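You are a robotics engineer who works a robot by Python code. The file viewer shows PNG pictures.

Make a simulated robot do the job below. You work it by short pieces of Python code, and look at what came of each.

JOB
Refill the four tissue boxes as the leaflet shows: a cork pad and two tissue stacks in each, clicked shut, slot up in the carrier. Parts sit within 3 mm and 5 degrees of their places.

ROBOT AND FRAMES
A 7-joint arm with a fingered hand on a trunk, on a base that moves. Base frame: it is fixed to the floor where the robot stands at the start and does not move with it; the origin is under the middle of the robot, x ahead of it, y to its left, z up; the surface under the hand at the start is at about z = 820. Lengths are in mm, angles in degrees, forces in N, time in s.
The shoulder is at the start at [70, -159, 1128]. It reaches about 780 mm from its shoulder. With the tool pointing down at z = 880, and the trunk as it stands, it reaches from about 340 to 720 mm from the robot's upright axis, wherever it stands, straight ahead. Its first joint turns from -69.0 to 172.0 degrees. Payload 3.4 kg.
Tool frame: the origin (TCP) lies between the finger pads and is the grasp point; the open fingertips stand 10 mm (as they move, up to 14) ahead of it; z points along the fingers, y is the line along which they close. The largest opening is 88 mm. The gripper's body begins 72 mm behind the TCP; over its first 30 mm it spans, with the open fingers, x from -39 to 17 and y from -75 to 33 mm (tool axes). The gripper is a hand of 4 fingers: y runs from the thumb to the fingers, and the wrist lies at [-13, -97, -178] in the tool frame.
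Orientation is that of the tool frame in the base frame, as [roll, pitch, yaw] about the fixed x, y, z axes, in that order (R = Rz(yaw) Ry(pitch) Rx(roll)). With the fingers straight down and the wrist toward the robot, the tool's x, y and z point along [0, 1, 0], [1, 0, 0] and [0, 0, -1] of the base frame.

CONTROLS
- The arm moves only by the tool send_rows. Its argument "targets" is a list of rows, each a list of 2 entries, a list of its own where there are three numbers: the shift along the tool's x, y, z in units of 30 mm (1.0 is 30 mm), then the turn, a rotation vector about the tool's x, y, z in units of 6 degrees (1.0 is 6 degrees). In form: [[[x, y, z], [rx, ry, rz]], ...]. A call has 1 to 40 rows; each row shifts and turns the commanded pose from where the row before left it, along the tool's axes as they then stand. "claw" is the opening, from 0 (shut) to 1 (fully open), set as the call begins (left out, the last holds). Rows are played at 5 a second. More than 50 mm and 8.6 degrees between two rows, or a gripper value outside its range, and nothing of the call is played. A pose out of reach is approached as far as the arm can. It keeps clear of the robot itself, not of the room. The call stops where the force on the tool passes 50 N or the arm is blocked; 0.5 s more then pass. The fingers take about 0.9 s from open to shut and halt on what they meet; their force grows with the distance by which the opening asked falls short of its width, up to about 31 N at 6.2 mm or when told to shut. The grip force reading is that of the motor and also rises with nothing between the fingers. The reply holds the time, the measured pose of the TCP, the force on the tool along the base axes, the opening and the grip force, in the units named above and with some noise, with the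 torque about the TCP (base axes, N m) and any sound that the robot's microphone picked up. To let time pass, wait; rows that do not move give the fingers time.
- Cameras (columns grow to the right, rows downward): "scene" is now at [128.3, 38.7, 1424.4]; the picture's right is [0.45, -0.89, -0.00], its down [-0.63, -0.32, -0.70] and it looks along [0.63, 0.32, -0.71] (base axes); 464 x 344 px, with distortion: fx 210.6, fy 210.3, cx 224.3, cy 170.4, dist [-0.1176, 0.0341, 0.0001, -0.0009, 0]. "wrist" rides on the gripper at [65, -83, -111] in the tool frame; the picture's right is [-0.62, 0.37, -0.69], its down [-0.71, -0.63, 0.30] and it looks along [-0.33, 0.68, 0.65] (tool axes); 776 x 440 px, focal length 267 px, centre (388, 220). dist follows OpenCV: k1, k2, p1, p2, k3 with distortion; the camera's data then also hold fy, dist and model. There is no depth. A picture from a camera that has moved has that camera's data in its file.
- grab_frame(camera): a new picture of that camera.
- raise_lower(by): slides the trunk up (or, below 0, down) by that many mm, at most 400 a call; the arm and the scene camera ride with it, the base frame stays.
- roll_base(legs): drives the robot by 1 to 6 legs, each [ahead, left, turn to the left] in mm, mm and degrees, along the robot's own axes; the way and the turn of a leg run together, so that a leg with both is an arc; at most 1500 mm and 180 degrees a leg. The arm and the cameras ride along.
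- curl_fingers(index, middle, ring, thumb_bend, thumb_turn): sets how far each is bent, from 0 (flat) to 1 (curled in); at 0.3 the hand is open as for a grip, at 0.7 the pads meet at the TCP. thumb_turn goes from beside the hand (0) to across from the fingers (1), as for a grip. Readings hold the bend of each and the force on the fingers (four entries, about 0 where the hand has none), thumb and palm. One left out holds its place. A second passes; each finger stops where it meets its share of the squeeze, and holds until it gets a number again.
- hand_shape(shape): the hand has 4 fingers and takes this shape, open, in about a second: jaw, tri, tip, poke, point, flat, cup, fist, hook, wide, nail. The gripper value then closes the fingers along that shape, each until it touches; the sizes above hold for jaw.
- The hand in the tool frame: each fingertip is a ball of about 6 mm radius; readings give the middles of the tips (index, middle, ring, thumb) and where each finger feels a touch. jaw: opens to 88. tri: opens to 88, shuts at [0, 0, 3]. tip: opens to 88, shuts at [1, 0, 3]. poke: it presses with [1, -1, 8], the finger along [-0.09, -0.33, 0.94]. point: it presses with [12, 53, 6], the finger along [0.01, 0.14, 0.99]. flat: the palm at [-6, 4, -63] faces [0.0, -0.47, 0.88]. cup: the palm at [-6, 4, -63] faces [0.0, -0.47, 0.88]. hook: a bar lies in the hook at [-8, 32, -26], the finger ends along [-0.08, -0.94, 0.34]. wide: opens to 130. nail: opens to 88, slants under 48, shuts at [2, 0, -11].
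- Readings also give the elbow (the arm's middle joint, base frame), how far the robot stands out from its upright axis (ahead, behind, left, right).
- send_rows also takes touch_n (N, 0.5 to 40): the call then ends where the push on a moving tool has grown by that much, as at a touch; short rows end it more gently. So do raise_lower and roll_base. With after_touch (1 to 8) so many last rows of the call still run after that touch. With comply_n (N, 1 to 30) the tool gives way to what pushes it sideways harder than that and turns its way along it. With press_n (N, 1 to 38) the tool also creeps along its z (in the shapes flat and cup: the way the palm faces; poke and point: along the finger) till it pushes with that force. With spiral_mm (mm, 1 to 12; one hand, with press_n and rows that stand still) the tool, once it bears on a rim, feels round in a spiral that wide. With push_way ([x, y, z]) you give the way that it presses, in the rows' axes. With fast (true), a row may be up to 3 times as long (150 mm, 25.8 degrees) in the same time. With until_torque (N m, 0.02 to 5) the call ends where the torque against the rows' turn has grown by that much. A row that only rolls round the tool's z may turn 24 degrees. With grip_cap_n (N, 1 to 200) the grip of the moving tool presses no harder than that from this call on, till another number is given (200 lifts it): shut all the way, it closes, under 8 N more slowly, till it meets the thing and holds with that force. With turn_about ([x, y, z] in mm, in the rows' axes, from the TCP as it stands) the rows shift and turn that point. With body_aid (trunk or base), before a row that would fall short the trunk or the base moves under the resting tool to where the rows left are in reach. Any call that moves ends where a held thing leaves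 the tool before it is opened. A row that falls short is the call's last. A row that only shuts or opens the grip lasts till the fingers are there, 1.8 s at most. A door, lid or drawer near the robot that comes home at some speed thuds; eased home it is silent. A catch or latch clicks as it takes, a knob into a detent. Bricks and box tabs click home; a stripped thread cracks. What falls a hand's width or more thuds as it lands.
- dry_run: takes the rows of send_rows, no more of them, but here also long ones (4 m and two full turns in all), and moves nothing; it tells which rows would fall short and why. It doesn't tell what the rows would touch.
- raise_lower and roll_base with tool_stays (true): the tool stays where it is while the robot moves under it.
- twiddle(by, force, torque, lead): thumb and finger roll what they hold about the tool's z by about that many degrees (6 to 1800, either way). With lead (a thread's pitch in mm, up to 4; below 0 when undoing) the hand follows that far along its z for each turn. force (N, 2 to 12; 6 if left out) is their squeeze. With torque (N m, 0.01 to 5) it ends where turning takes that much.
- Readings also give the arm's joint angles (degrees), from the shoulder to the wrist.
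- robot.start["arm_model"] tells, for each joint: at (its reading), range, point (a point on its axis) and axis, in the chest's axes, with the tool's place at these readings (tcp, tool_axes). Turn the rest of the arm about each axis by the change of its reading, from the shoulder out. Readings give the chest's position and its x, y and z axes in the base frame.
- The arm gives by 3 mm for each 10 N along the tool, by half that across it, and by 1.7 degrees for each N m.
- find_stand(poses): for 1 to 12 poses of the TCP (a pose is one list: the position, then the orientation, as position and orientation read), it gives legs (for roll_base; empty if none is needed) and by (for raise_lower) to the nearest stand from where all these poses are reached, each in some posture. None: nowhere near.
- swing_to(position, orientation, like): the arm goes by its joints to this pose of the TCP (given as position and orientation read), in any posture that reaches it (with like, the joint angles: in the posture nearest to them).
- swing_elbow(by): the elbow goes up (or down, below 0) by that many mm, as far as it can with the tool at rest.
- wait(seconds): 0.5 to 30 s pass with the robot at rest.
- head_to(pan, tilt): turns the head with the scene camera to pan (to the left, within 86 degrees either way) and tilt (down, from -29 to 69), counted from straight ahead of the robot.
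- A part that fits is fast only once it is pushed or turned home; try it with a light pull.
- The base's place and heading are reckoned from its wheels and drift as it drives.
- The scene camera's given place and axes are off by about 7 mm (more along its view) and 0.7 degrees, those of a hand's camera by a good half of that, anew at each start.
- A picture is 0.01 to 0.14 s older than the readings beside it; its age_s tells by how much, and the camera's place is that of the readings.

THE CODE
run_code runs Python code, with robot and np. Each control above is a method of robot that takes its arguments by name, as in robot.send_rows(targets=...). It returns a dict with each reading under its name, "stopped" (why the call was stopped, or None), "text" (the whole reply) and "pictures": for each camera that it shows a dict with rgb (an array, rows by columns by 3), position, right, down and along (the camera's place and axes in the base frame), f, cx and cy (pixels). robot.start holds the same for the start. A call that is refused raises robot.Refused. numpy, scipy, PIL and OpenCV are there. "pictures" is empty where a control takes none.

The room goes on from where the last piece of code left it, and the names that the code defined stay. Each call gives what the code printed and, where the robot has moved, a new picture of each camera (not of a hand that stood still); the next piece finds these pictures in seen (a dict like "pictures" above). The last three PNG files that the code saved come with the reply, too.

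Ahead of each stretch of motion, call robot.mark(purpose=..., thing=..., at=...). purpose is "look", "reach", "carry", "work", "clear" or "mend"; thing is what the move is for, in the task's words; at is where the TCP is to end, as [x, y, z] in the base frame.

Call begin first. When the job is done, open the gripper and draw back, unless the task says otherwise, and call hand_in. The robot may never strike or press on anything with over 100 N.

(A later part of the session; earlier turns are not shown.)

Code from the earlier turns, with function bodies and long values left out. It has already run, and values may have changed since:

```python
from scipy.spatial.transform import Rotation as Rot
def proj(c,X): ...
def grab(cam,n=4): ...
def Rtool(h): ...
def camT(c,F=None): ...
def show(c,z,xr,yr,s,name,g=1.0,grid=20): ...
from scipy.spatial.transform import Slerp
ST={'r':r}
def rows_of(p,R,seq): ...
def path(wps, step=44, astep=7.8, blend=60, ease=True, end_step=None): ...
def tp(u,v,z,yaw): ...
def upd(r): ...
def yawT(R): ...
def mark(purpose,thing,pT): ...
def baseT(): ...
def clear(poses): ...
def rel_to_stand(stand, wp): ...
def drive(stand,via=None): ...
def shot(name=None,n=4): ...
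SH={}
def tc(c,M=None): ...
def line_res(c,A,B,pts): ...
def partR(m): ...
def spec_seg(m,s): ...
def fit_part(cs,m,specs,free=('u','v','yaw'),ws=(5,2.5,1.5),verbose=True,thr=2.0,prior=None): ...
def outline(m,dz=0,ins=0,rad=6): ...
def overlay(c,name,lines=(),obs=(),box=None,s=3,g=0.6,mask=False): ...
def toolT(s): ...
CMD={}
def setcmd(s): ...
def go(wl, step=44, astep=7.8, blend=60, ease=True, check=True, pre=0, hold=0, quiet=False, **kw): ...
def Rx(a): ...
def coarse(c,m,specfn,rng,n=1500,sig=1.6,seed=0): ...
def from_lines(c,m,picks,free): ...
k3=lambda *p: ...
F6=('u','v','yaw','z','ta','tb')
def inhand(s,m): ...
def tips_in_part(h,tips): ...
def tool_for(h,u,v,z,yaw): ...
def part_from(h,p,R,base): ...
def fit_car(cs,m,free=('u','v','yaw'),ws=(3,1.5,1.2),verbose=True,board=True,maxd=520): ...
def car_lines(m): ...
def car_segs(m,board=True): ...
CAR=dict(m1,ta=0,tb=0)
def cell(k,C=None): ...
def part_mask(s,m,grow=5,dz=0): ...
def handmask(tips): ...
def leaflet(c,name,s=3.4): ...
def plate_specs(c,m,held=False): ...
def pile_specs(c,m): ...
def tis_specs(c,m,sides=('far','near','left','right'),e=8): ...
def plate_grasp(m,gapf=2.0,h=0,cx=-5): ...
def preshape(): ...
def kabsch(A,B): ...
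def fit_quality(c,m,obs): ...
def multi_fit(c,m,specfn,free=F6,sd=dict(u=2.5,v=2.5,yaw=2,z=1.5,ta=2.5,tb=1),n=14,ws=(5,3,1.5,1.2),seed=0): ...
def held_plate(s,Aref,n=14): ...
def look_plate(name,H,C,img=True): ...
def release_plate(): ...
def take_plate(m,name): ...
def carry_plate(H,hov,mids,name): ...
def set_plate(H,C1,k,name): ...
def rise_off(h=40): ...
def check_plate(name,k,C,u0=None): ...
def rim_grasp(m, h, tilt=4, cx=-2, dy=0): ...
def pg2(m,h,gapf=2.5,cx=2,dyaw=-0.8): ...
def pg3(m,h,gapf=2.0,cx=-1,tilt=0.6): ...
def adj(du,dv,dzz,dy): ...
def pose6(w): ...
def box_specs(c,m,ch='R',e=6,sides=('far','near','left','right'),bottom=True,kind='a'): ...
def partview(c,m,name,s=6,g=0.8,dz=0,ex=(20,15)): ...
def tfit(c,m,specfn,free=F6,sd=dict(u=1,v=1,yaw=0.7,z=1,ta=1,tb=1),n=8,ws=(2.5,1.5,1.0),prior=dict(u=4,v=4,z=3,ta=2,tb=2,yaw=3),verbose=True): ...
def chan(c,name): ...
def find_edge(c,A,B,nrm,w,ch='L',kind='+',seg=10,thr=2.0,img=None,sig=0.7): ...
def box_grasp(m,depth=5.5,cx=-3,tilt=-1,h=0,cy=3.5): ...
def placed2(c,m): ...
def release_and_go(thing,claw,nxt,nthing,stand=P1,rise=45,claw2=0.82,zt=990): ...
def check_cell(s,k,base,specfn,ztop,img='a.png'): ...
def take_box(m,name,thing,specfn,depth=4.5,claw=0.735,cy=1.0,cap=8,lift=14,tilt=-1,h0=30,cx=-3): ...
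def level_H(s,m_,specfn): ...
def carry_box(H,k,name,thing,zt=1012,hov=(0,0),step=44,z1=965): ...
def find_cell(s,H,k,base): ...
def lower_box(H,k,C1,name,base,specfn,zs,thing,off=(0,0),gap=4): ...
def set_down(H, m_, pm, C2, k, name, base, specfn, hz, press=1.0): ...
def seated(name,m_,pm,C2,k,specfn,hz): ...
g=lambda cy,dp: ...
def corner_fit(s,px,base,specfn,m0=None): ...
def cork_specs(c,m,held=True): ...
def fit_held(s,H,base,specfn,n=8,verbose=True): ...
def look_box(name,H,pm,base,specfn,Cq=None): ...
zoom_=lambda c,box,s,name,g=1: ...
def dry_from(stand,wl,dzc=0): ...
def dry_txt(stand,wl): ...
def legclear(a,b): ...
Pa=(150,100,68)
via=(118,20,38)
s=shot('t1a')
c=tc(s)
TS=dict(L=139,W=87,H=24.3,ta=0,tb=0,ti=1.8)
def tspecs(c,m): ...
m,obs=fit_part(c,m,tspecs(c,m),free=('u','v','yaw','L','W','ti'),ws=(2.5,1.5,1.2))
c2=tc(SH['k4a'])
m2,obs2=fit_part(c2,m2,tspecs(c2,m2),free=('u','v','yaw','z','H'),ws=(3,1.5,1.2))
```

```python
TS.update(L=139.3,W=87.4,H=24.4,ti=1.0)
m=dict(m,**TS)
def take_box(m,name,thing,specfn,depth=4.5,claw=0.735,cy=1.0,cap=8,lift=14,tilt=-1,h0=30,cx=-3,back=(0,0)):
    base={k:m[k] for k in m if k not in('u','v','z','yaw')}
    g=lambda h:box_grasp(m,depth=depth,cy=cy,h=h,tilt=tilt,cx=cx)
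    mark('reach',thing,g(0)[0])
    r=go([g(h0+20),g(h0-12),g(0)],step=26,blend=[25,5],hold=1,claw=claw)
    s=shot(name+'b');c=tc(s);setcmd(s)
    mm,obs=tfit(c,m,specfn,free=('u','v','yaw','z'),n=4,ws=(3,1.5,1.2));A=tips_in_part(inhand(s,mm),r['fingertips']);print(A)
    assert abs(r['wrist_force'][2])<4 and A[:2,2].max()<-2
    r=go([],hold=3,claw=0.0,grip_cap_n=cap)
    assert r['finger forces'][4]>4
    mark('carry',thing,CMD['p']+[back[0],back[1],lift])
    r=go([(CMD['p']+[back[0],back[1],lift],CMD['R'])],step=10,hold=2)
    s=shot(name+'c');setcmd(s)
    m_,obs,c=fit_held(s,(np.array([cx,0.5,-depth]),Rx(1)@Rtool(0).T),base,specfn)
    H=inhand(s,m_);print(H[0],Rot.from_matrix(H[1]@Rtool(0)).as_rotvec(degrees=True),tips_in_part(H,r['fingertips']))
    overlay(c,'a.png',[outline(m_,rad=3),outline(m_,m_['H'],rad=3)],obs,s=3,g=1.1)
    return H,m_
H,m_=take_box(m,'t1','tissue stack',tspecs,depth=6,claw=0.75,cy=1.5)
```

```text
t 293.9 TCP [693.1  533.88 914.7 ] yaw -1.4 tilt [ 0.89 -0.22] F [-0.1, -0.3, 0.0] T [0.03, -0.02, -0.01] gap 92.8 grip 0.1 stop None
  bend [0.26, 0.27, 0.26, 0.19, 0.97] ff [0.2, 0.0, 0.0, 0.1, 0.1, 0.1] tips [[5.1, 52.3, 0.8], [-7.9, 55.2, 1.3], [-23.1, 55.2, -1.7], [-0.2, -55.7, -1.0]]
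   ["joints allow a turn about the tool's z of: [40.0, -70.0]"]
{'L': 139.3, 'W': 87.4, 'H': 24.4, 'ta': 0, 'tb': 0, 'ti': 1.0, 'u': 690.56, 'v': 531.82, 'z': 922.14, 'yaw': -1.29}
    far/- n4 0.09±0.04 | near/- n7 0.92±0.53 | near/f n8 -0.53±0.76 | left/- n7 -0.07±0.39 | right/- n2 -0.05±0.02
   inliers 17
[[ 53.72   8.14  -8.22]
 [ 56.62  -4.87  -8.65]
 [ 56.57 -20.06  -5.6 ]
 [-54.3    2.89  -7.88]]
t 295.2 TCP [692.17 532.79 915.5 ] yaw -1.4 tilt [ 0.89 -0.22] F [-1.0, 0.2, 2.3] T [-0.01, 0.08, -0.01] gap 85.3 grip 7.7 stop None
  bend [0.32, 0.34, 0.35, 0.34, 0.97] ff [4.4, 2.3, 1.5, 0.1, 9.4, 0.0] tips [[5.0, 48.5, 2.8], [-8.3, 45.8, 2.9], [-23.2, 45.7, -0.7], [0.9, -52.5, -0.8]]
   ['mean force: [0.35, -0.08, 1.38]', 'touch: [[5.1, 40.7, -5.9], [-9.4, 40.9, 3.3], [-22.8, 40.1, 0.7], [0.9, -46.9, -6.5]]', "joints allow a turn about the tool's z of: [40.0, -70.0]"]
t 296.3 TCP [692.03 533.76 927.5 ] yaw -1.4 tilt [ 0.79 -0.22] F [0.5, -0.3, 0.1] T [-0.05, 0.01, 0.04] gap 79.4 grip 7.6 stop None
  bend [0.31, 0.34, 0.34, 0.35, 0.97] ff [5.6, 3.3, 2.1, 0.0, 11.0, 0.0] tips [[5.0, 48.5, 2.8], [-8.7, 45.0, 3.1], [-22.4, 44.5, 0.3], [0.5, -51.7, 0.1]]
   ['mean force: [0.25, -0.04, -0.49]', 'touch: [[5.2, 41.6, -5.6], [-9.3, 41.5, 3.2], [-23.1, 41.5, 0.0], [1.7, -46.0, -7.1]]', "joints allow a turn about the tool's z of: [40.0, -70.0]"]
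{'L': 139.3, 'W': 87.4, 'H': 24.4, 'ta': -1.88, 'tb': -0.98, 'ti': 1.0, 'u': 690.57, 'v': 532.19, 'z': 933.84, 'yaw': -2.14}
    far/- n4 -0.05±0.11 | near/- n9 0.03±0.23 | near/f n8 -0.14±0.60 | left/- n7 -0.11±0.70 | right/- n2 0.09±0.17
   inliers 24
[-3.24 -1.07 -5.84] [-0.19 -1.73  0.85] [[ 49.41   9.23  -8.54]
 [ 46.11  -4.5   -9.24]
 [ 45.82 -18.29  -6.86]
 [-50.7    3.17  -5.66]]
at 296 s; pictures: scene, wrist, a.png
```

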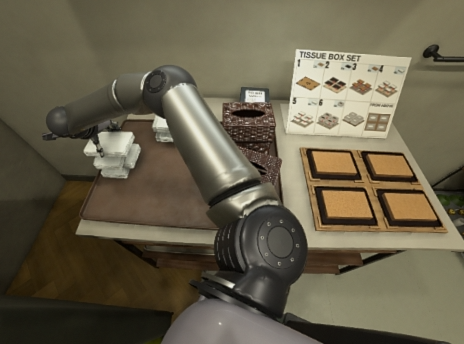

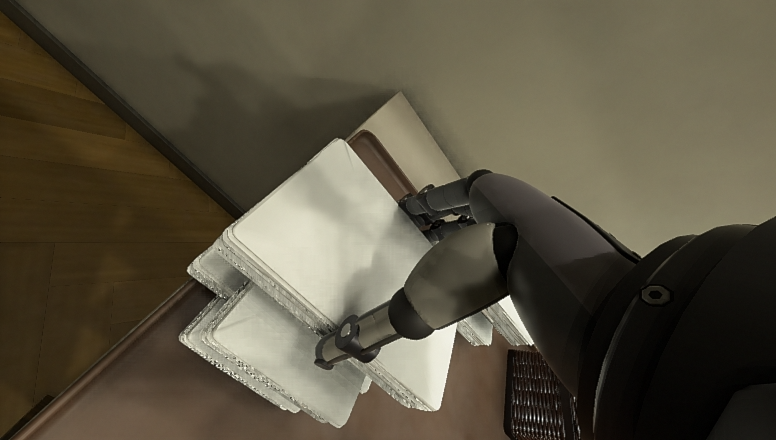

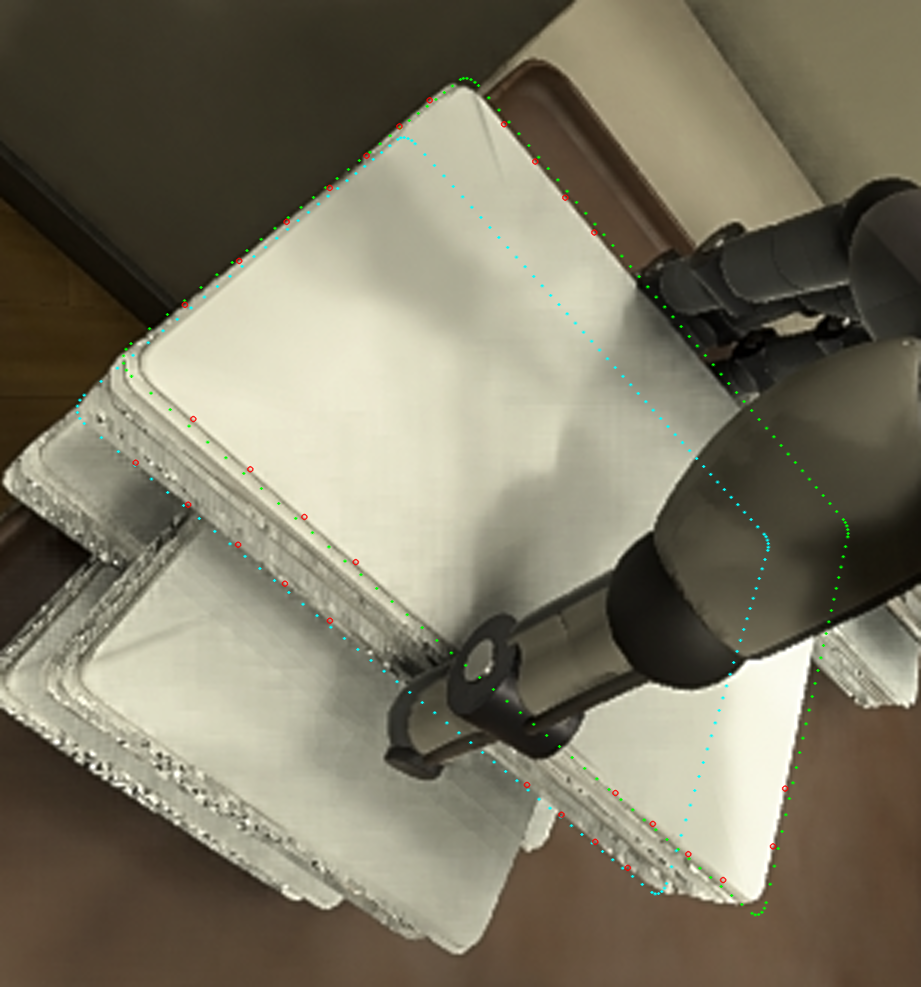

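```python
def levelH(H,roll=1.0):
    rv=Rot.from_matrix(H[1]@Rtool(0)).as_rotvec(degrees=True);return (H[0],Rot.from_rotvec([roll,0,rv[2]],degrees=True).as_matrix()@Rtool(0).T)
def feasible(wl):
    seq=path([(CMD['p'],CMD['R'])]+wl,60,11,ease=False)
    t=robot.dry_run(targets=rows_of(CMD['p'],CMD['R'],seq)[:40])['text'];return 'every row' in t,t
QS=[(30,-130,30),(30,-160,30),(30,-130,22),(30,-200,30),(10,-130,30),(60,-130,30),(30,-130,15),(30,-200,45)]
def carry_box(H,k,name,thing,zs,zt=1018,step=44,z1=965,cands=None):
    u,v,y=cell(k,CAR);p0=CMD['p'];R0=CMD['R'];wq=tool_for(H,u,v,zt,y)
    for Q in cands or QS:
        if legclear(baseT(),Q)<10: print('no room',Q);continue
        w=rel_to_stand(Q,wq);Rm=Slerp([0,1],Rot.from_matrix([R0,w[1]]))(0.15).as_matrix()
        wl=[(np.r_[p0[:2]+0.06*(w[0][:2]-p0[:2]),max(z1,p0[2]+25)],Rm),w]
        ext=[rel_to_stand(Q,tool_for(H,u+a,v+b,z,y)) for a,b,z in((0,0,zs),(10,-10,zs),(-10,10,zs))]
        ok,t=feasible(wl+ext)
        if ok: break
        print(Q,t[:120])
    else: raise RuntimeError('no stand')
    print(Q,w[0],yawT(w[1]));mark('carry',thing,wq[0])
    r=go(wl,step=step,astep=7.8,blend=50)
    assert r['finger forces'][4]>4 and not r['stopped']
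    r=drive(Q);print(r['finger forces'],r['fingertips'],r['bend'])
    assert r['finger forces'][4]>4
    s=shot(name);setcmd(s);return s
def find_cell(s,H,k,base,rad=4):
    c=tc(s);m_=part_from(H,*toolT(s),base);cc=dict(c,mask=c['mask']|part_mask(s,m_,5))
    best=None
    for du in(-2*rad,-rad,0,rad,2*rad):
      for dv in(-2*rad,-rad,0,rad,2*rad):
        try: C1,obs=fit_car(cc,dict(CAR,u=CAR['u']+du,v=CAR['v']+dv,z=836.0),free=('u','v','yaw'),ws=(3,1.5,1.2),board=False,verbose=False)
        except Exception: continue
        S=car_segs(C1,False);q=sum((abs(line_res(c,S[i][0],S[i][1],p))<0.45).sum() for _,i,p in obs)
        if best is None or q>best[0]: best=(q,C1,obs)
    q,C1,obs=best;print('carrier',q,round(C1['u'],2),round(C1['v'],2),round(C1['yaw'],2))
    overlay(cc,'b.png',car_lines(C1),obs,box=(0,0,520,440),s=2.2,g=0.9)
    return C1
H=levelH(H)
s=carry_box(H,'FL','t1d','tissue stack',874)
C1=find_cell(s,H,'FL',TS)
```

```text
(30, -130, 30) [ 736.07  443.15 1012.18] 37.345904110382044
t 298.3 TCP [ 734.84  441.66 1012.4 ] yaw 37.3 tilt [0.94 0.59] F [0.1, 0.3, -0.3] T [-0.02, 0.01, 0.05] gap 84.9 grip 7.7 stop None
  bend [0.31, 0.35, 0.35, 0.34, 0.97] ff [4.4, 2.6, 1.5, 0.1, 8.2, 0.0] tips [[5.0, 48.5, 2.8], [-8.7, 45.0, 3.1], [-22.4, 44.5, 0.3], [0.2, -53.8, 0.0]]
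   ['touch: [[4.7, 39.9, -4.6], [-9.2, 40.7, 3.0], [-22.8, 40.9, -1.3], [0.6, -47.6, -7.6]]', "joints allow a turn about the tool's z of: [110.0, -30.0]"]
base [  26.05 -130.2    30.4 ] stop None
t 300.8 TCP [ 693.66 -201.15 1012.8 ] yaw 0.9 tilt [ 1.4  -0.18] F [0.3, -0.2, 0.1] T [0.0, 0.04, -0.02] gap 84.9 grip 8.5 stop None
   ['touch: [[5.7, 41.0, -5.2], [-8.6, 41.0, 2.9], [-22.9, 40.9, 0.3], [1.6, -47.7, -7.6]]']
[4.4, 2.5, 1.4, 0.0, 8.3, 0.0] [[5.0, 48.5, 2.8], [-8.7, 45.0, 3.1], [-22.4, 44.5, 0.3], [-0.5, -52.7, -0.1]] [0.31, 0.35, 0.35, 0.34, 0.97]
carrier 25 611.64 -312.27 -0.55
at 301 s; pictures: scene, wrist, b.png
```

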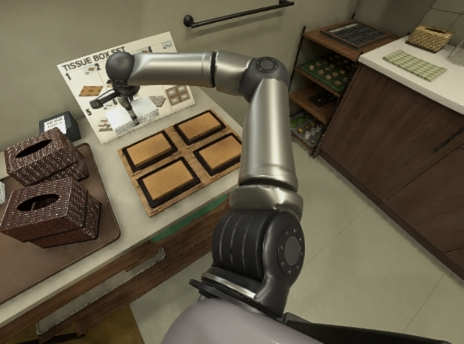

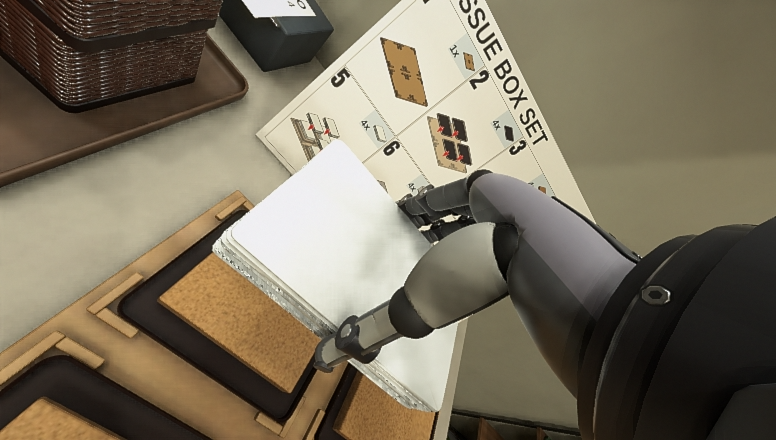

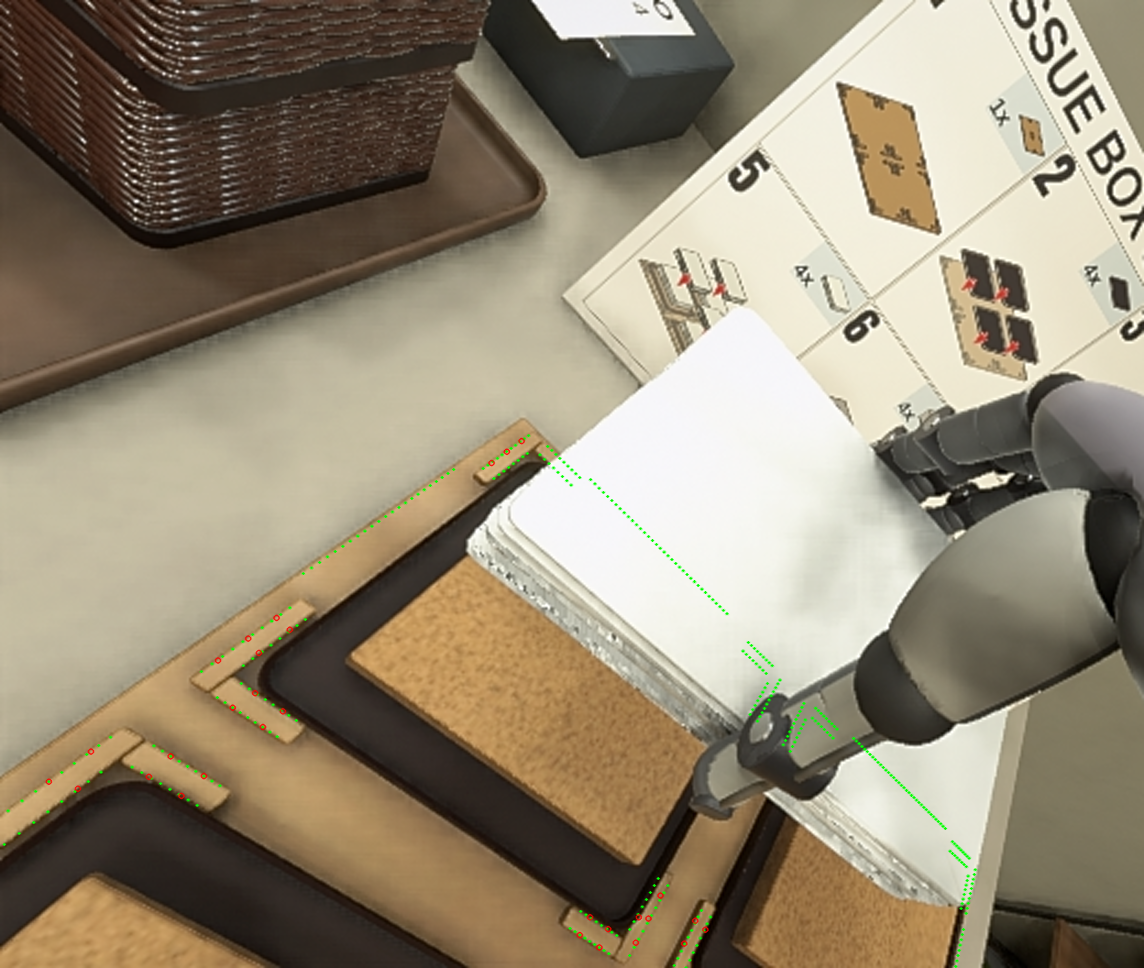

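View b.png

```text
The path b.png is not an absolute path, it should start with `/`. Maybe you meant /b.png?
```

```python
import inspect
import os;print(os.getcwd())
CAR.update(u=C1['u'],v=C1['v'],yaw=C1['yaw'])
H,m_,pm,C2=lower_box(H,'FL',C1,'t1e',TS,tspecs,874,'tissue stack',off=(-0.8,-0.3),gap=5)
print(H[0],cell('FL',C2))
```

```text
/workdir/runs/start0
t 302.6 TCP [ 694.01 -206.96  873.3 ] yaw 0.3 tilt [0.9 0. ] F [0.0, 0.3, -0.2] T [-0.01, 0.0, 0.02] gap 84.9 grip 8.1 stop None
  bend [0.31, 0.35, 0.35, 0.34, 0.97] ff [4.2, 2.5, 1.4, 0.0, 8.1, 0.0] tips [[5.0, 48.5, 2.8], [-8.7, 45.0, 3.1], [-22.4, 44.5, 0.3], [-0.5, -52.7, -0.1]]
   ['touch: [[5.0, 40.4, -4.2], [-9.1, 41.4, 3.0], [-22.8, 41.1, 0.0], [0.0, -46.1, -7.0]]', "joints allow a turn about the tool's z of: [120.0, -30.0]"]
{'L': 139.3, 'W': 87.4, 'H': 24.4, 'ta': -0.06, 'tb': -1.0, 'ti': 1.0, 'u': 691.26, 'v': -209.83, 'z': 876.11, 'yaw': 0.38}
    far/- n4 0.01±0.28 | near/- n9 -0.00±0.27 | near/f n9 0.03±0.33 | left/- n7 0.07±0.19
   inliers 26
{'u': 609.94, 'v': -314.0, 'z': 836.31} n 20 mad 0.27
    {'ui': (4, 0.02), 'uo': (4, 0.27), 'vi': (5, -0.27), 'vo': (7, 0.02)}
{'L': 171.4, 'W': 126.9, 'H': 11, 'h': 7.9, 't': 2.3, 'b': 1.75, 'Hv': 9.2, 'u': 689.28, 'v': -209.99, 'z': 842.03, 'yaw': -0.47, 'ta': 0, 'tb': 0}
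    near/- n13 -0.04±0.03 | right/- n1 -0.07±0.00 | right/+ n1 0.02±0.00 | left/+ n7 -0.01±0.07 | right/+ n1 0.07±0.00 | near/+ n11 0.04±0.05
   inliers 34
[-3.18 -0.8  -3.58] (np.float64(691.2618577593486), np.float64(-209.4989588926272), -0.5475010762361128)
at 303 s; pictures: scene, wrist, a.png
```

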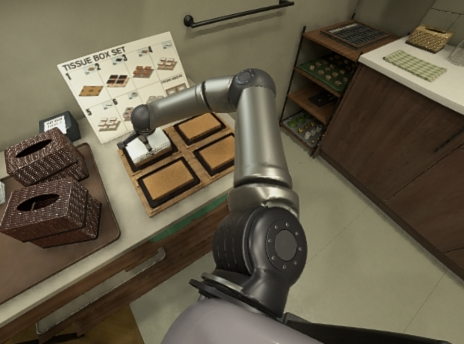

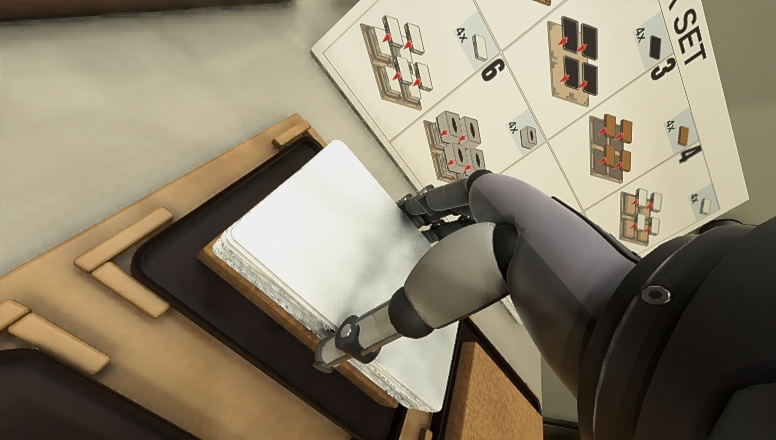

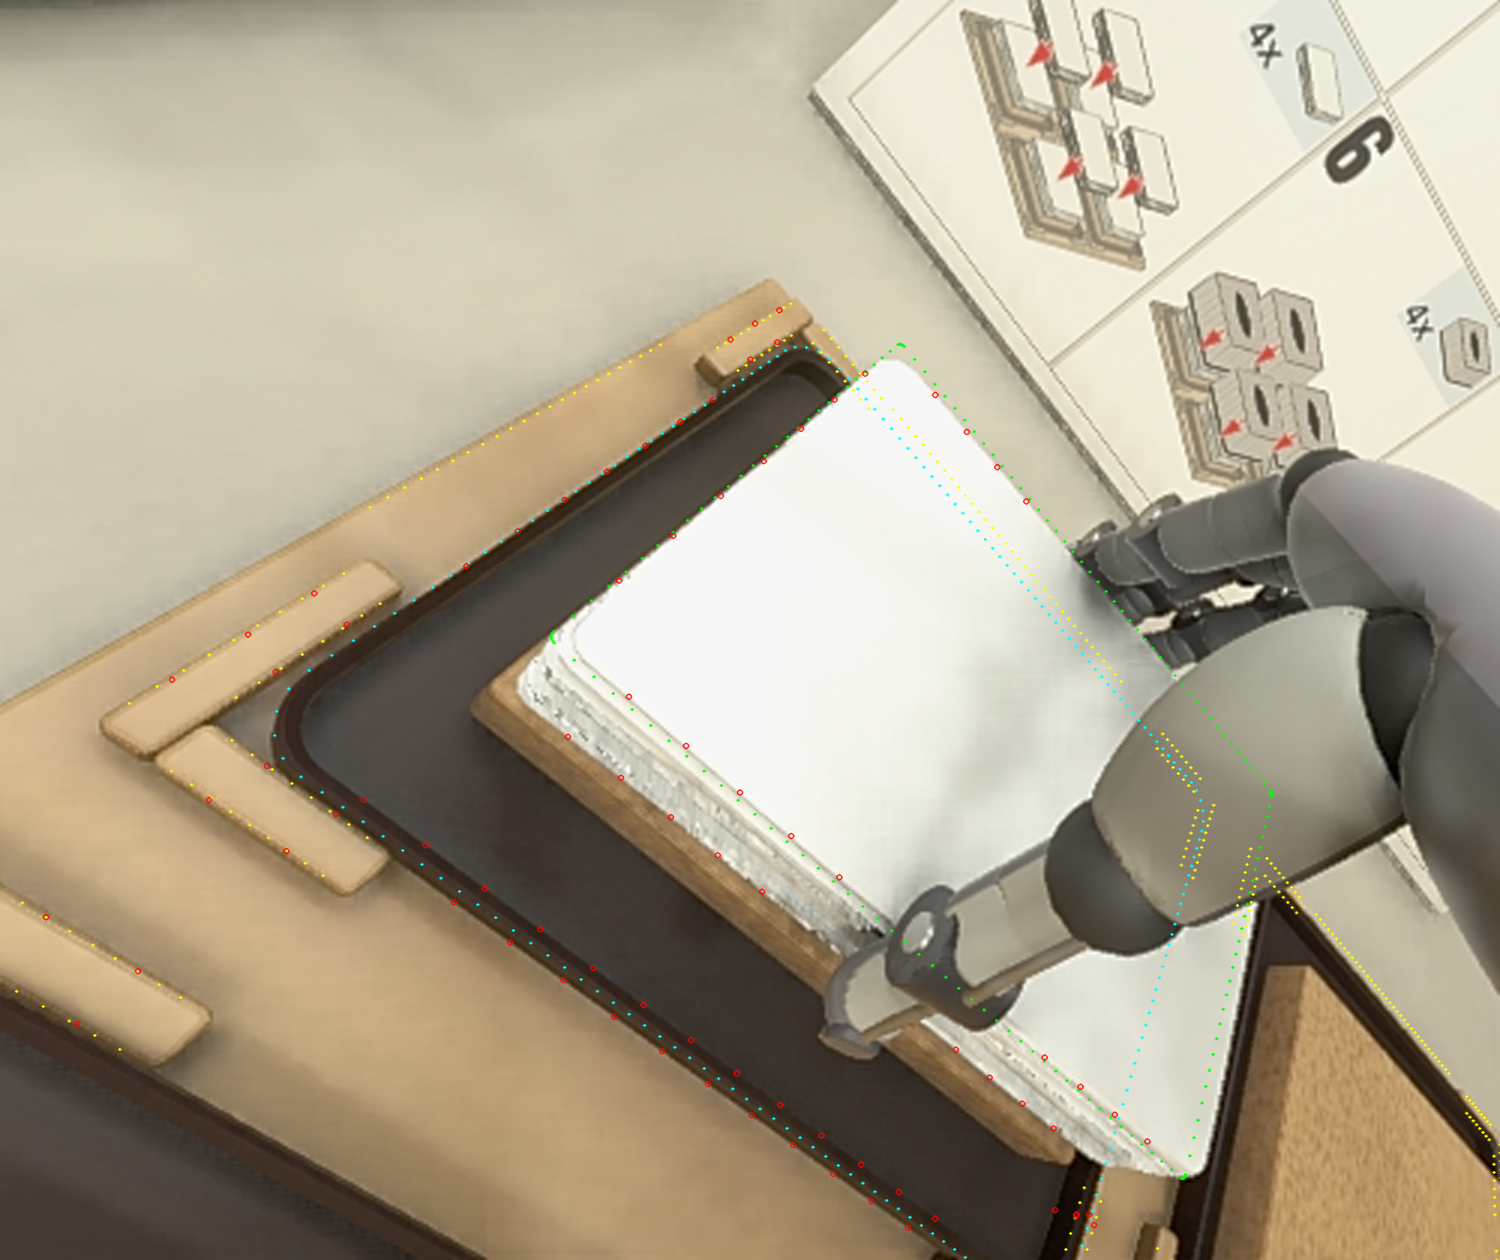

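```python
s=SH['t1e'];c=tc(s)
H0=(np.array([-3.24,-1.07,-5.84]),levelH(H)[1])
m0=part_from(H0,*toolT(s),TS);print(m0)
print(tspecs(c,m0))
mm,obs=fit_part(c,m0,tspecs(c,m0),free=('u','v','yaw'),ws=(3,1.5,1.2))
im=c['rgb'].copy();im[c['mask']>0]=(im[c['mask']>0]*0.5).astype(np.uint8)
overlay(dict(c,rgb=im),'a.png',[outline(mm,rad=1),outline(mm,24.4,rad=1)],obs,box=(140,100,500,440),s=4,g=1.3)
```

```text
{'L': 139.3, 'W': 87.4, 'H': 24.4, 'ta': np.float64(0.04809944845956696), 'tb': np.float64(0.23884719320025818), 'ti': 1.0, 'u': np.float64(690.9554775885398), 'v': np.float64(-209.8888817323409), 'z': np.float64(878.3752030763483), 'yaw': np.float64(0.38599292790929596)}
[('far', 1.2, 0.3, '-', 'B', -62.650000000000006, 62.650000000000006), ('near', 23.4, 0.2, '-', 'B', -62.650000000000006, 62.650000000000006), ('near', 0.2, 'ti', 'f', 'C', -62.650000000000006, 62.650000000000006), ('left', 1.2, 0.3, '-', 'B', -36.7, 36.7), ('right', 1.2, 0.3, '-', 'B', -36.7, 36.7)]
{'L': 139.3, 'W': 87.4, 'H': 24.4, 'ta': np.float64(0.05), 'tb': np.float64(0.24), 'ti': 1.0, 'u': 690.04, 'v': -209.86, 'z': np.float64(878.38), 'yaw': 0.47}
    far/- n4 -0.45±0.30 | near/- n9 1.37±0.26 | near/f n8 -0.09±0.34 | left/- n7 0.03±0.19
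at 303 s; pictures: a.png
```

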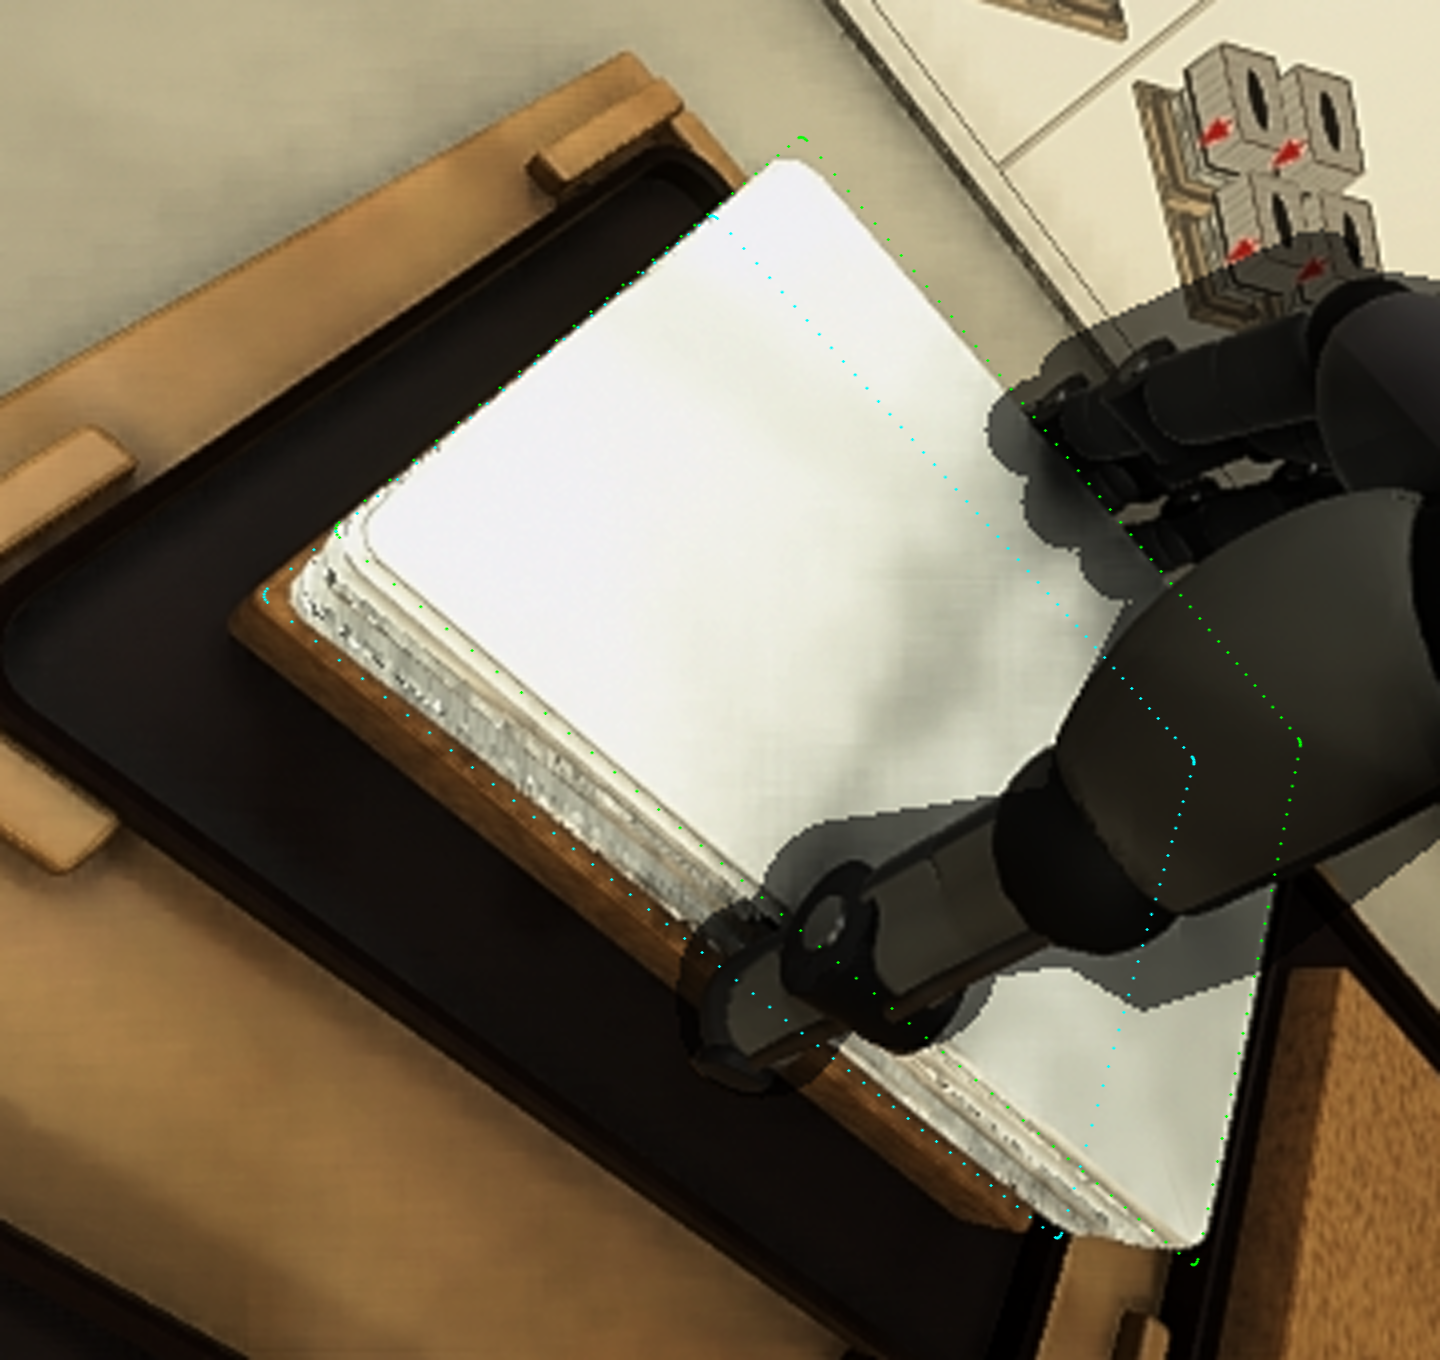

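```python
sp=tspecs(c,m0)[-1];A,B,n=spec_seg(m0,sp);print(A,B,n,proj(c,[A,B]))
print(find_edge(c,A,B,n,3,'B','-'),find_edge({k:v for k,v in c.items() if k!='mask'},A,B,n,3,'B','-'))
```

```text
[ 654.72 -279.48  877.27] [ 728.12 -278.99  876.96] [ 0.01 -1.   -0.  ] [[439.66 399.73]
 [461.9  291.63]]
[] [array([457.71, 325.79])]
at 303 s; pictures: none, as the robot has not moved
```

```python
for fr in (('u','v','yaw','z'),F6):
    mm,obs=fit_part(c,m0,tspecs(c,m0),free=fr,ws=(6,4,2,1.5),prior=dict(u=5,v=5,z=4,ta=3,tb=3,yaw=3))
s0=SH['t1c'];c0=tc(s0);m00=part_from(H0,*toolT(s0),TS);print(m00)
for fr in (('u','v','yaw','z'),F6):
    mm0,obs0=fit_part(c0,m00,tspecs(c0,m00),free=fr,ws=(6,4,2,1.5),prior=dict(u=5,v=5,z=4,ta=3,tb=3,yaw=3));print(inhand(s0,mm0)[0])
print(inhand(s,mm)[0])
overlay(c,'a.png',[outline(mm,rad=1),outline(mm,24.4,rad=1)],obs,box=(140,100,500,440),s=4,g=1.3)
```

```text
{'L': 139.3, 'W': 87.4, 'H': 24.4, 'ta': np.float64(0.05), 'tb': np.float64(0.24), 'ti': 1.0, 'u': 690.41, 'v': -209.85, 'z': 877.58, 'yaw': 0.46}
    far/- n4 0.19±0.29 | near/- n9 1.18±0.24 | near/f n8 -0.24±0.33 | left/- n7 0.02±0.20
{'L': 139.3, 'W': 87.4, 'H': 24.4, 'ta': -2.54, 'tb': -1.01, 'ti': 1.0, 'u': 690.55, 'v': -209.88, 'z': 878.14, 'yaw': -0.43}
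    far/- n4 -0.09±0.14 | near/- n9 0.14±0.27 | near/f n9 -0.06±0.47 | left/- n7 -0.10±0.65 | right/- n3 0.26±0.38
{'L': 139.3, 'W': 87.4, 'H': 24.4, 'ta': np.float64(-0.1613425357332882), 'tb': np.float64(0.2242452223018293), 'ti': 1.0, 'u': np.float64(690.5658274564724), 'v': np.float64(532.1902921030331), 'z': np.float64(933.8448295508645), 'yaw': np.float64(-1.2571922329214429)}
{'L': 139.3, 'W': 87.4, 'H': 24.4, 'ta': np.float64(-0.16), 'tb': np.float64(0.22), 'ti': 1.0, 'u': 690.26, 'v': 532.31, 'z': 934.24, 'yaw': -1.27}
    far/- n4 -0.06±0.12 | near/- n9 1.22±0.62 | near/f n8 -0.56±0.75 | left/- n7 0.01±0.36 | right/- n2 1.42±0.05
[-3.12 -1.37 -6.24]
{'L': 139.3, 'W': 87.4, 'H': 24.4, 'ta': -1.86, 'tb': -0.97, 'ti': 1.0, 'u': 690.56, 'v': 532.19, 'z': 933.85, 'yaw': -2.13}
    far/- n4 -0.05±0.11 | near/- n9 0.03±0.23 | near/f n8 -0.15±0.60 | left/- n7 -0.10±0.69 | right/- n2 0.10±0.17
[-3.24 -1.07 -5.84]
[-3.23 -1.48 -5.61]
at 303 s; pictures: a.png
```

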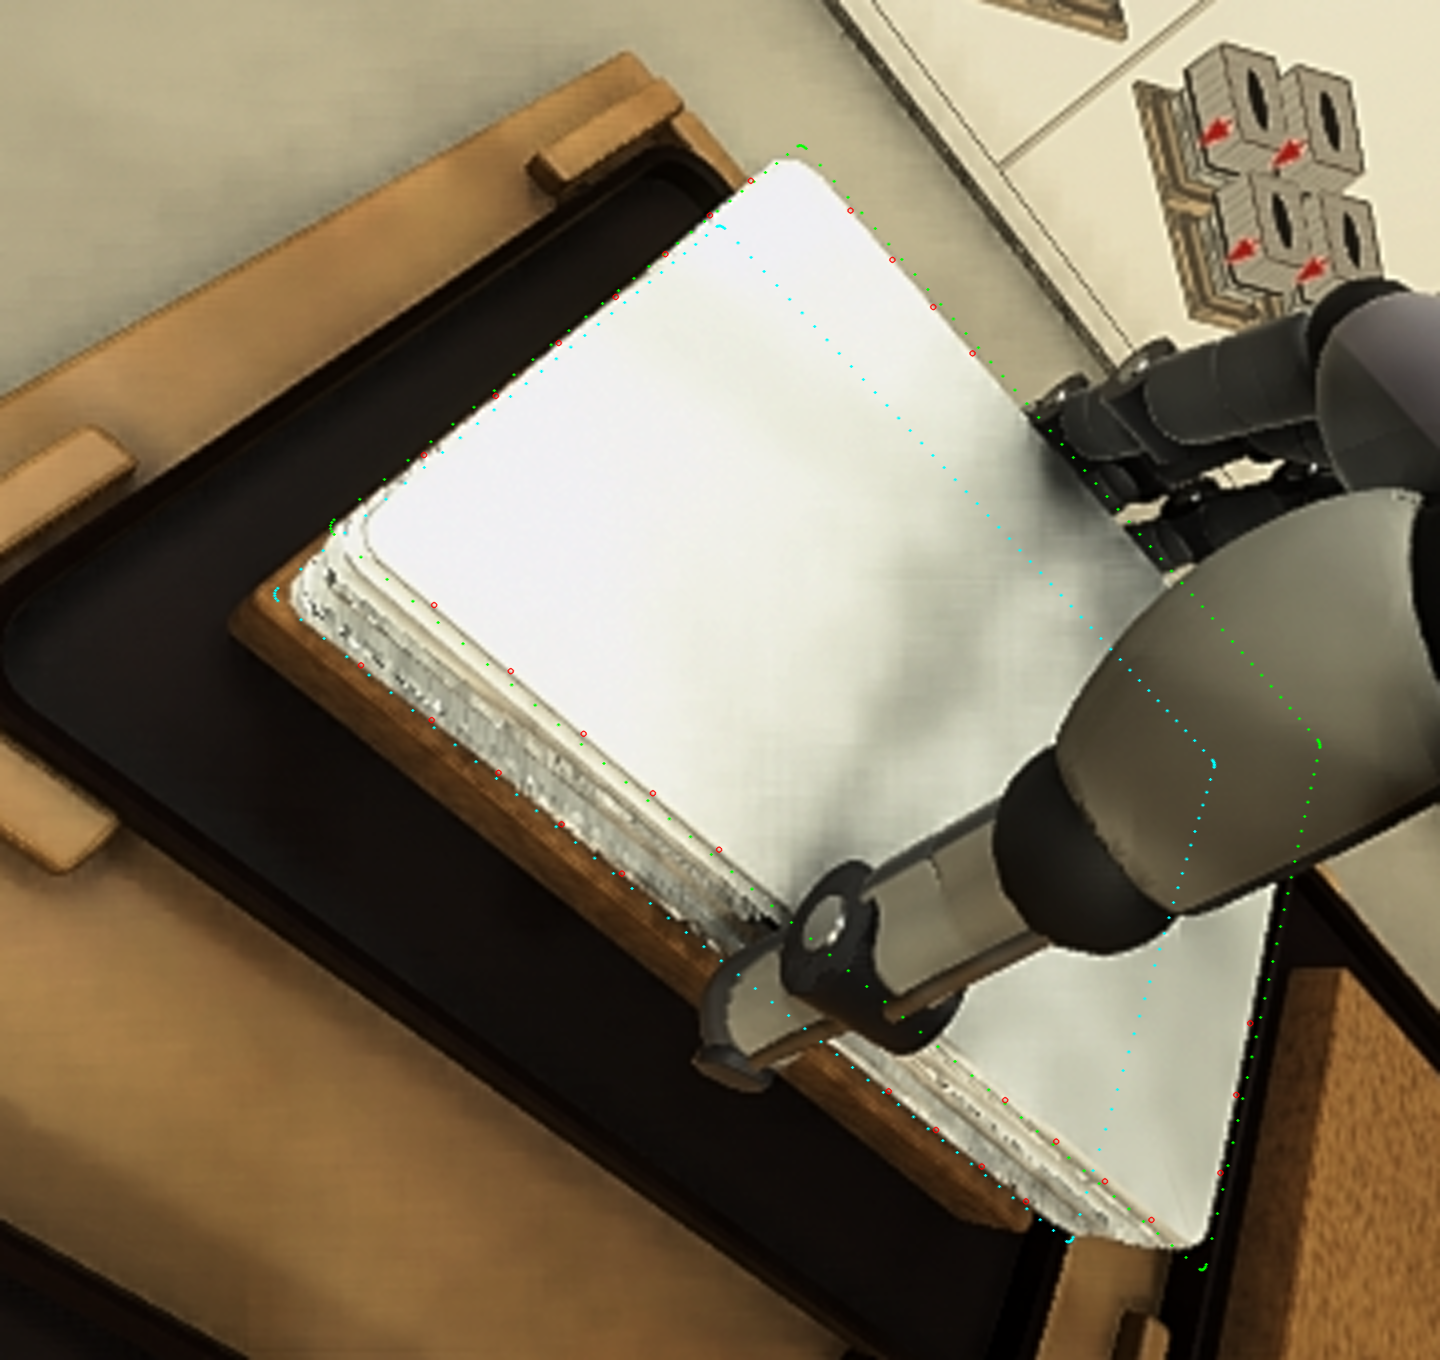

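```python
m_=dict(mm,yaw=0.0,ta=0,tb=0)
m_,pm,C2=set_down(H,m_,pm,C2,'FL','t1f',TS,tspecs,hz=31.7)
```

```text
aim 690.2691968207907 -209.7448022767643 873.7325705019804 now 690.545238326747 -209.88232723497202 878.141698068932
t 303.8 TCP [ 692.93 -205.62  869.5 ] yaw 0.5 tilt [1.   0.01] F [-0.5, 0.3, 2.8] T [0.08, -0.08, -0.06] gap 85.5 grip 7.8 stop None
  bend [0.31, 0.35, 0.35, 0.34, 0.97] ff [6.5, 2.6, 1.2, 0.0, 9.6, 0.0] tips [[5.0, 48.5, 2.8], [-8.6, 43.5, 4.5], [-22.4, 44.5, 0.3], [0.0, -53.8, -0.5]]
   ['mean force: [-0.13, 0.0, 2.43]', 'touch: [[5.4, 40.4, -5.3], [-9.1, 39.9, 3.6], [-23.2, 39.8, 0.3], [1.4, -47.3, -6.7]]', "joints allow a turn about the tool's z of: [110.0, -20.0]"]
{'L': 171.4, 'W': 126.9, 'H': 11, 'h': 7.9, 't': 2.3, 'b': 1.75, 'Hv': 9.2, 'u': 689.42, 'v': -209.34, 'z': 843.37, 'yaw': -0.47, 'ta': 0, 'tb': 0}
    near/- n13 -0.03±0.04 | right/- n1 0.01±0.00 | left/+ n7 -0.01±0.04 | near/+ n10 0.04±0.03
   inliers 31
{'u': 610.02, 'v': -313.59, 'z': 838.12} n 13 mad 0.26
    {'ui': (2, -0.19), 'uo': (4, 0.33), 'vi': (1, -0.21), 'vo': (6, 0.21)}
{'L': 139.3, 'W': 87.4, 'H': 24.4, 'ta': 0, 'tb': 0, 'ti': 1.0, 'u': 690.27, 'v': -208.55, 'z': 875.29, 'yaw': -0.05}
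    far/- n4 0.60±0.04 | near/- n9 0.14±0.29 | near/f n9 -0.96±0.53 | left/- n7 -0.02±0.45 | right/- n1 1.09±0.00
   inliers 12
part-plate 0.89 0.81 yaw 0.43 | part-cell -1.07 0.54
at 304 s; pictures: scene, wrist, a.png
```

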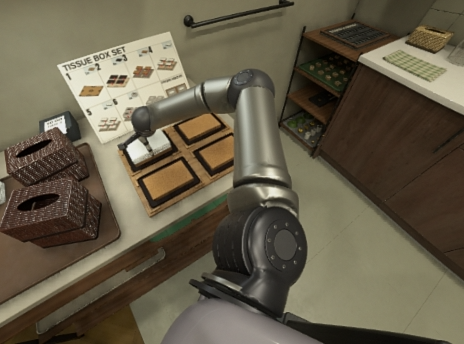

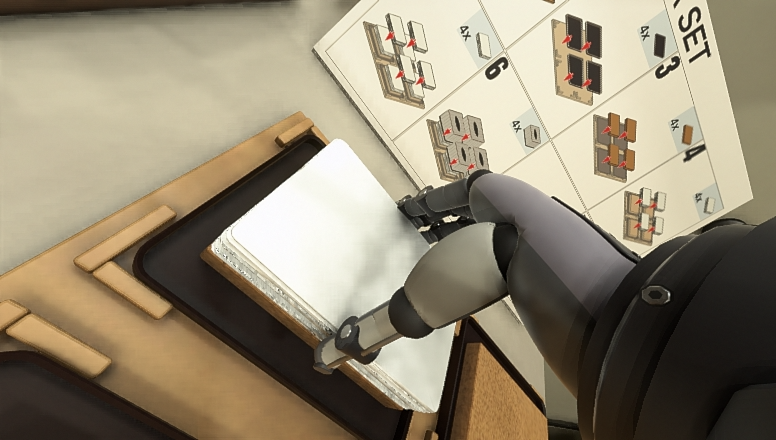

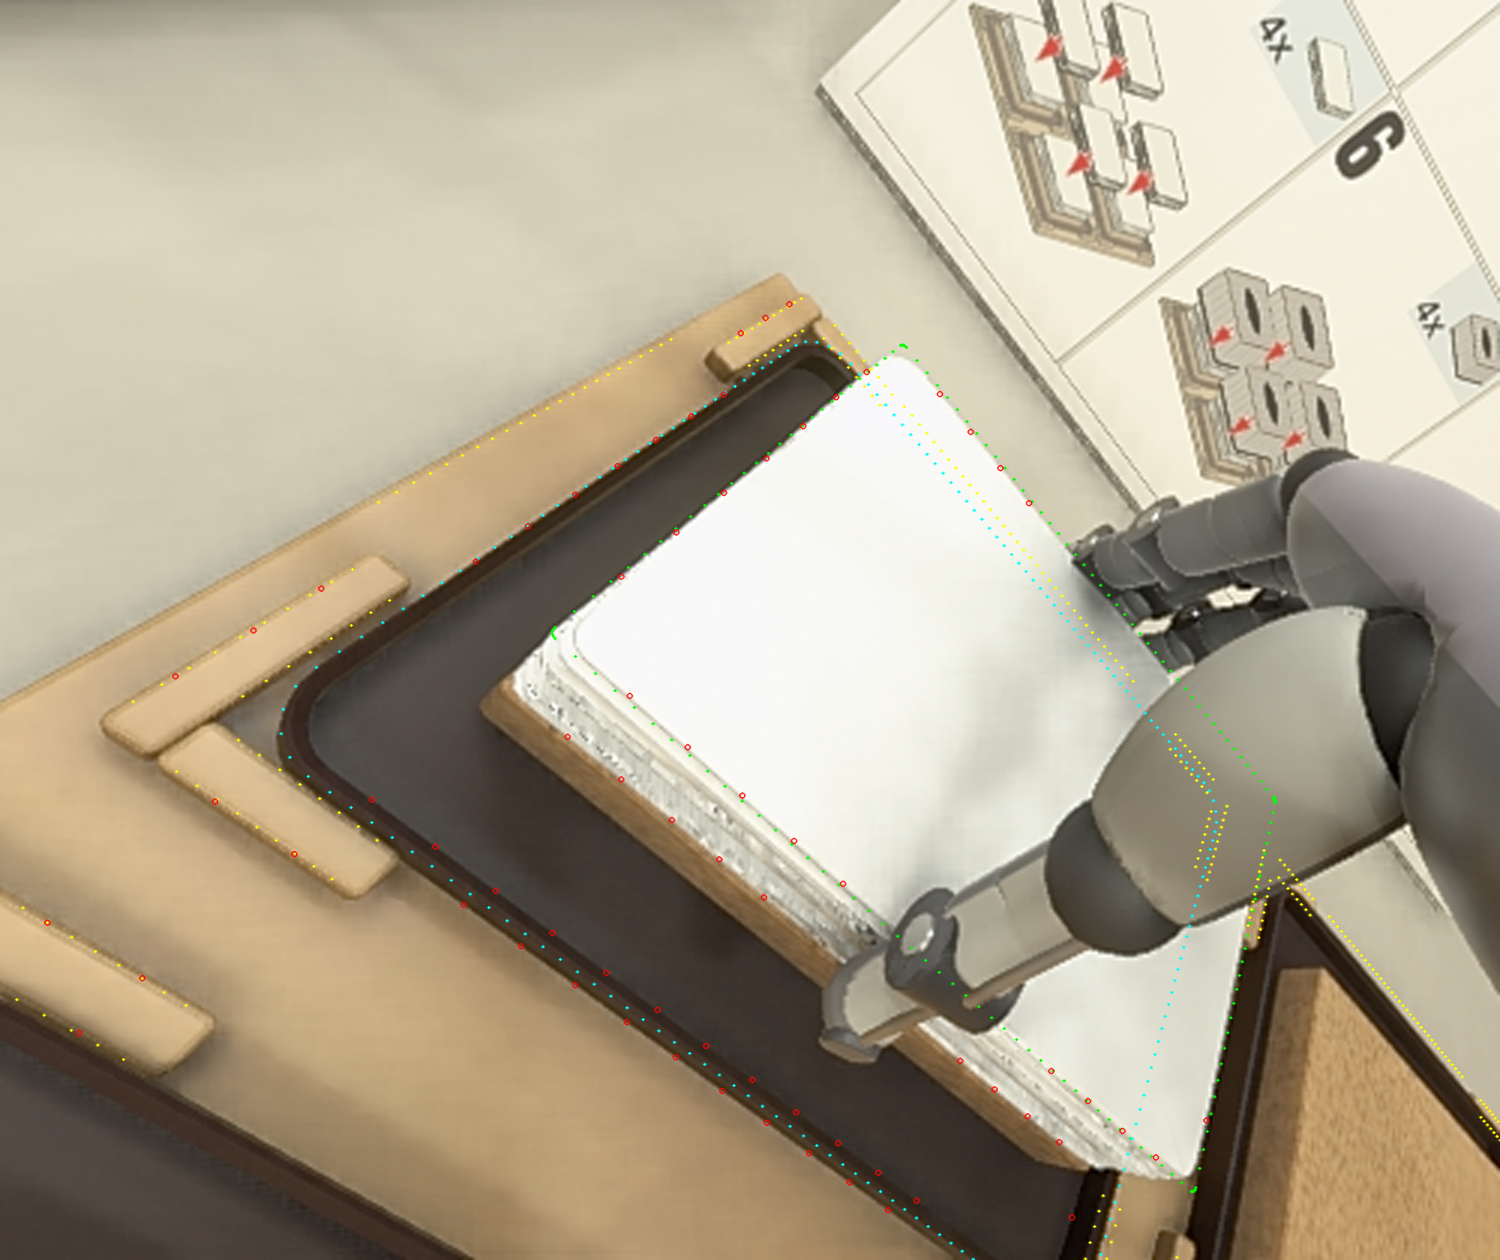

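```python
CAR.update(u=C2['u'],v=C2['v'])
print(baseT())
Pa=(150,100,68);Pc=(170,115,80);Pb=(190,100,90)
for P in (Pa,Pc,Pb):
    print(P,legclear(baseT(),P),legclear(P,(30,-130,30)))
    for (u,v,z,y) in ((839,354,921,90),(839,354,872,90),(691,533,896,89),(691,533,847,89),(839,354,896,0),(839,354,847,0),(691,533,872,-1)):
        print('  ',(u,v,z,y),dry_txt(P,[tp(u,v,1015,y),tp(u,v,z-8,y)])[:110])
```

```text
[  25.92 -130.27   30.4 ]
(150, 100, 68) 30 30
   (839, 354, 921, 90) OK
   (839, 354, 872, 90) OK
   (691, 533, 896, 89) OK
   (691, 533, 847, 89) OK
   (839, 354, 896, 0) OK
   (839, 354, 847, 0) OK
   (691, 533, 872, -1) OK
(170, 115, 80) 29 28
   (839, 354, 921, 90) OK
   (839, 354, 872, 90) OK
   (691, 533, 896, 89) OK
   (691, 533, 847, 89) OK
   (839, 354, 896, 0) OK
   (839, 354, 847, 0) OK
   (691, 533, 872, -1) OK
(190, 100, 90) 24 23
   (839, 354, 921, 90) OK
   (839, 354, 872, 90) OK
   (691, 533, 896, 89) OK
   (691, 533, 847, 89) OK
   (839, 354, 896, 0) OK
   (839, 354, 847, 0) OK
   (691, 533, 872, -1) OK
at 304 s; pictures: scene, wrist
```

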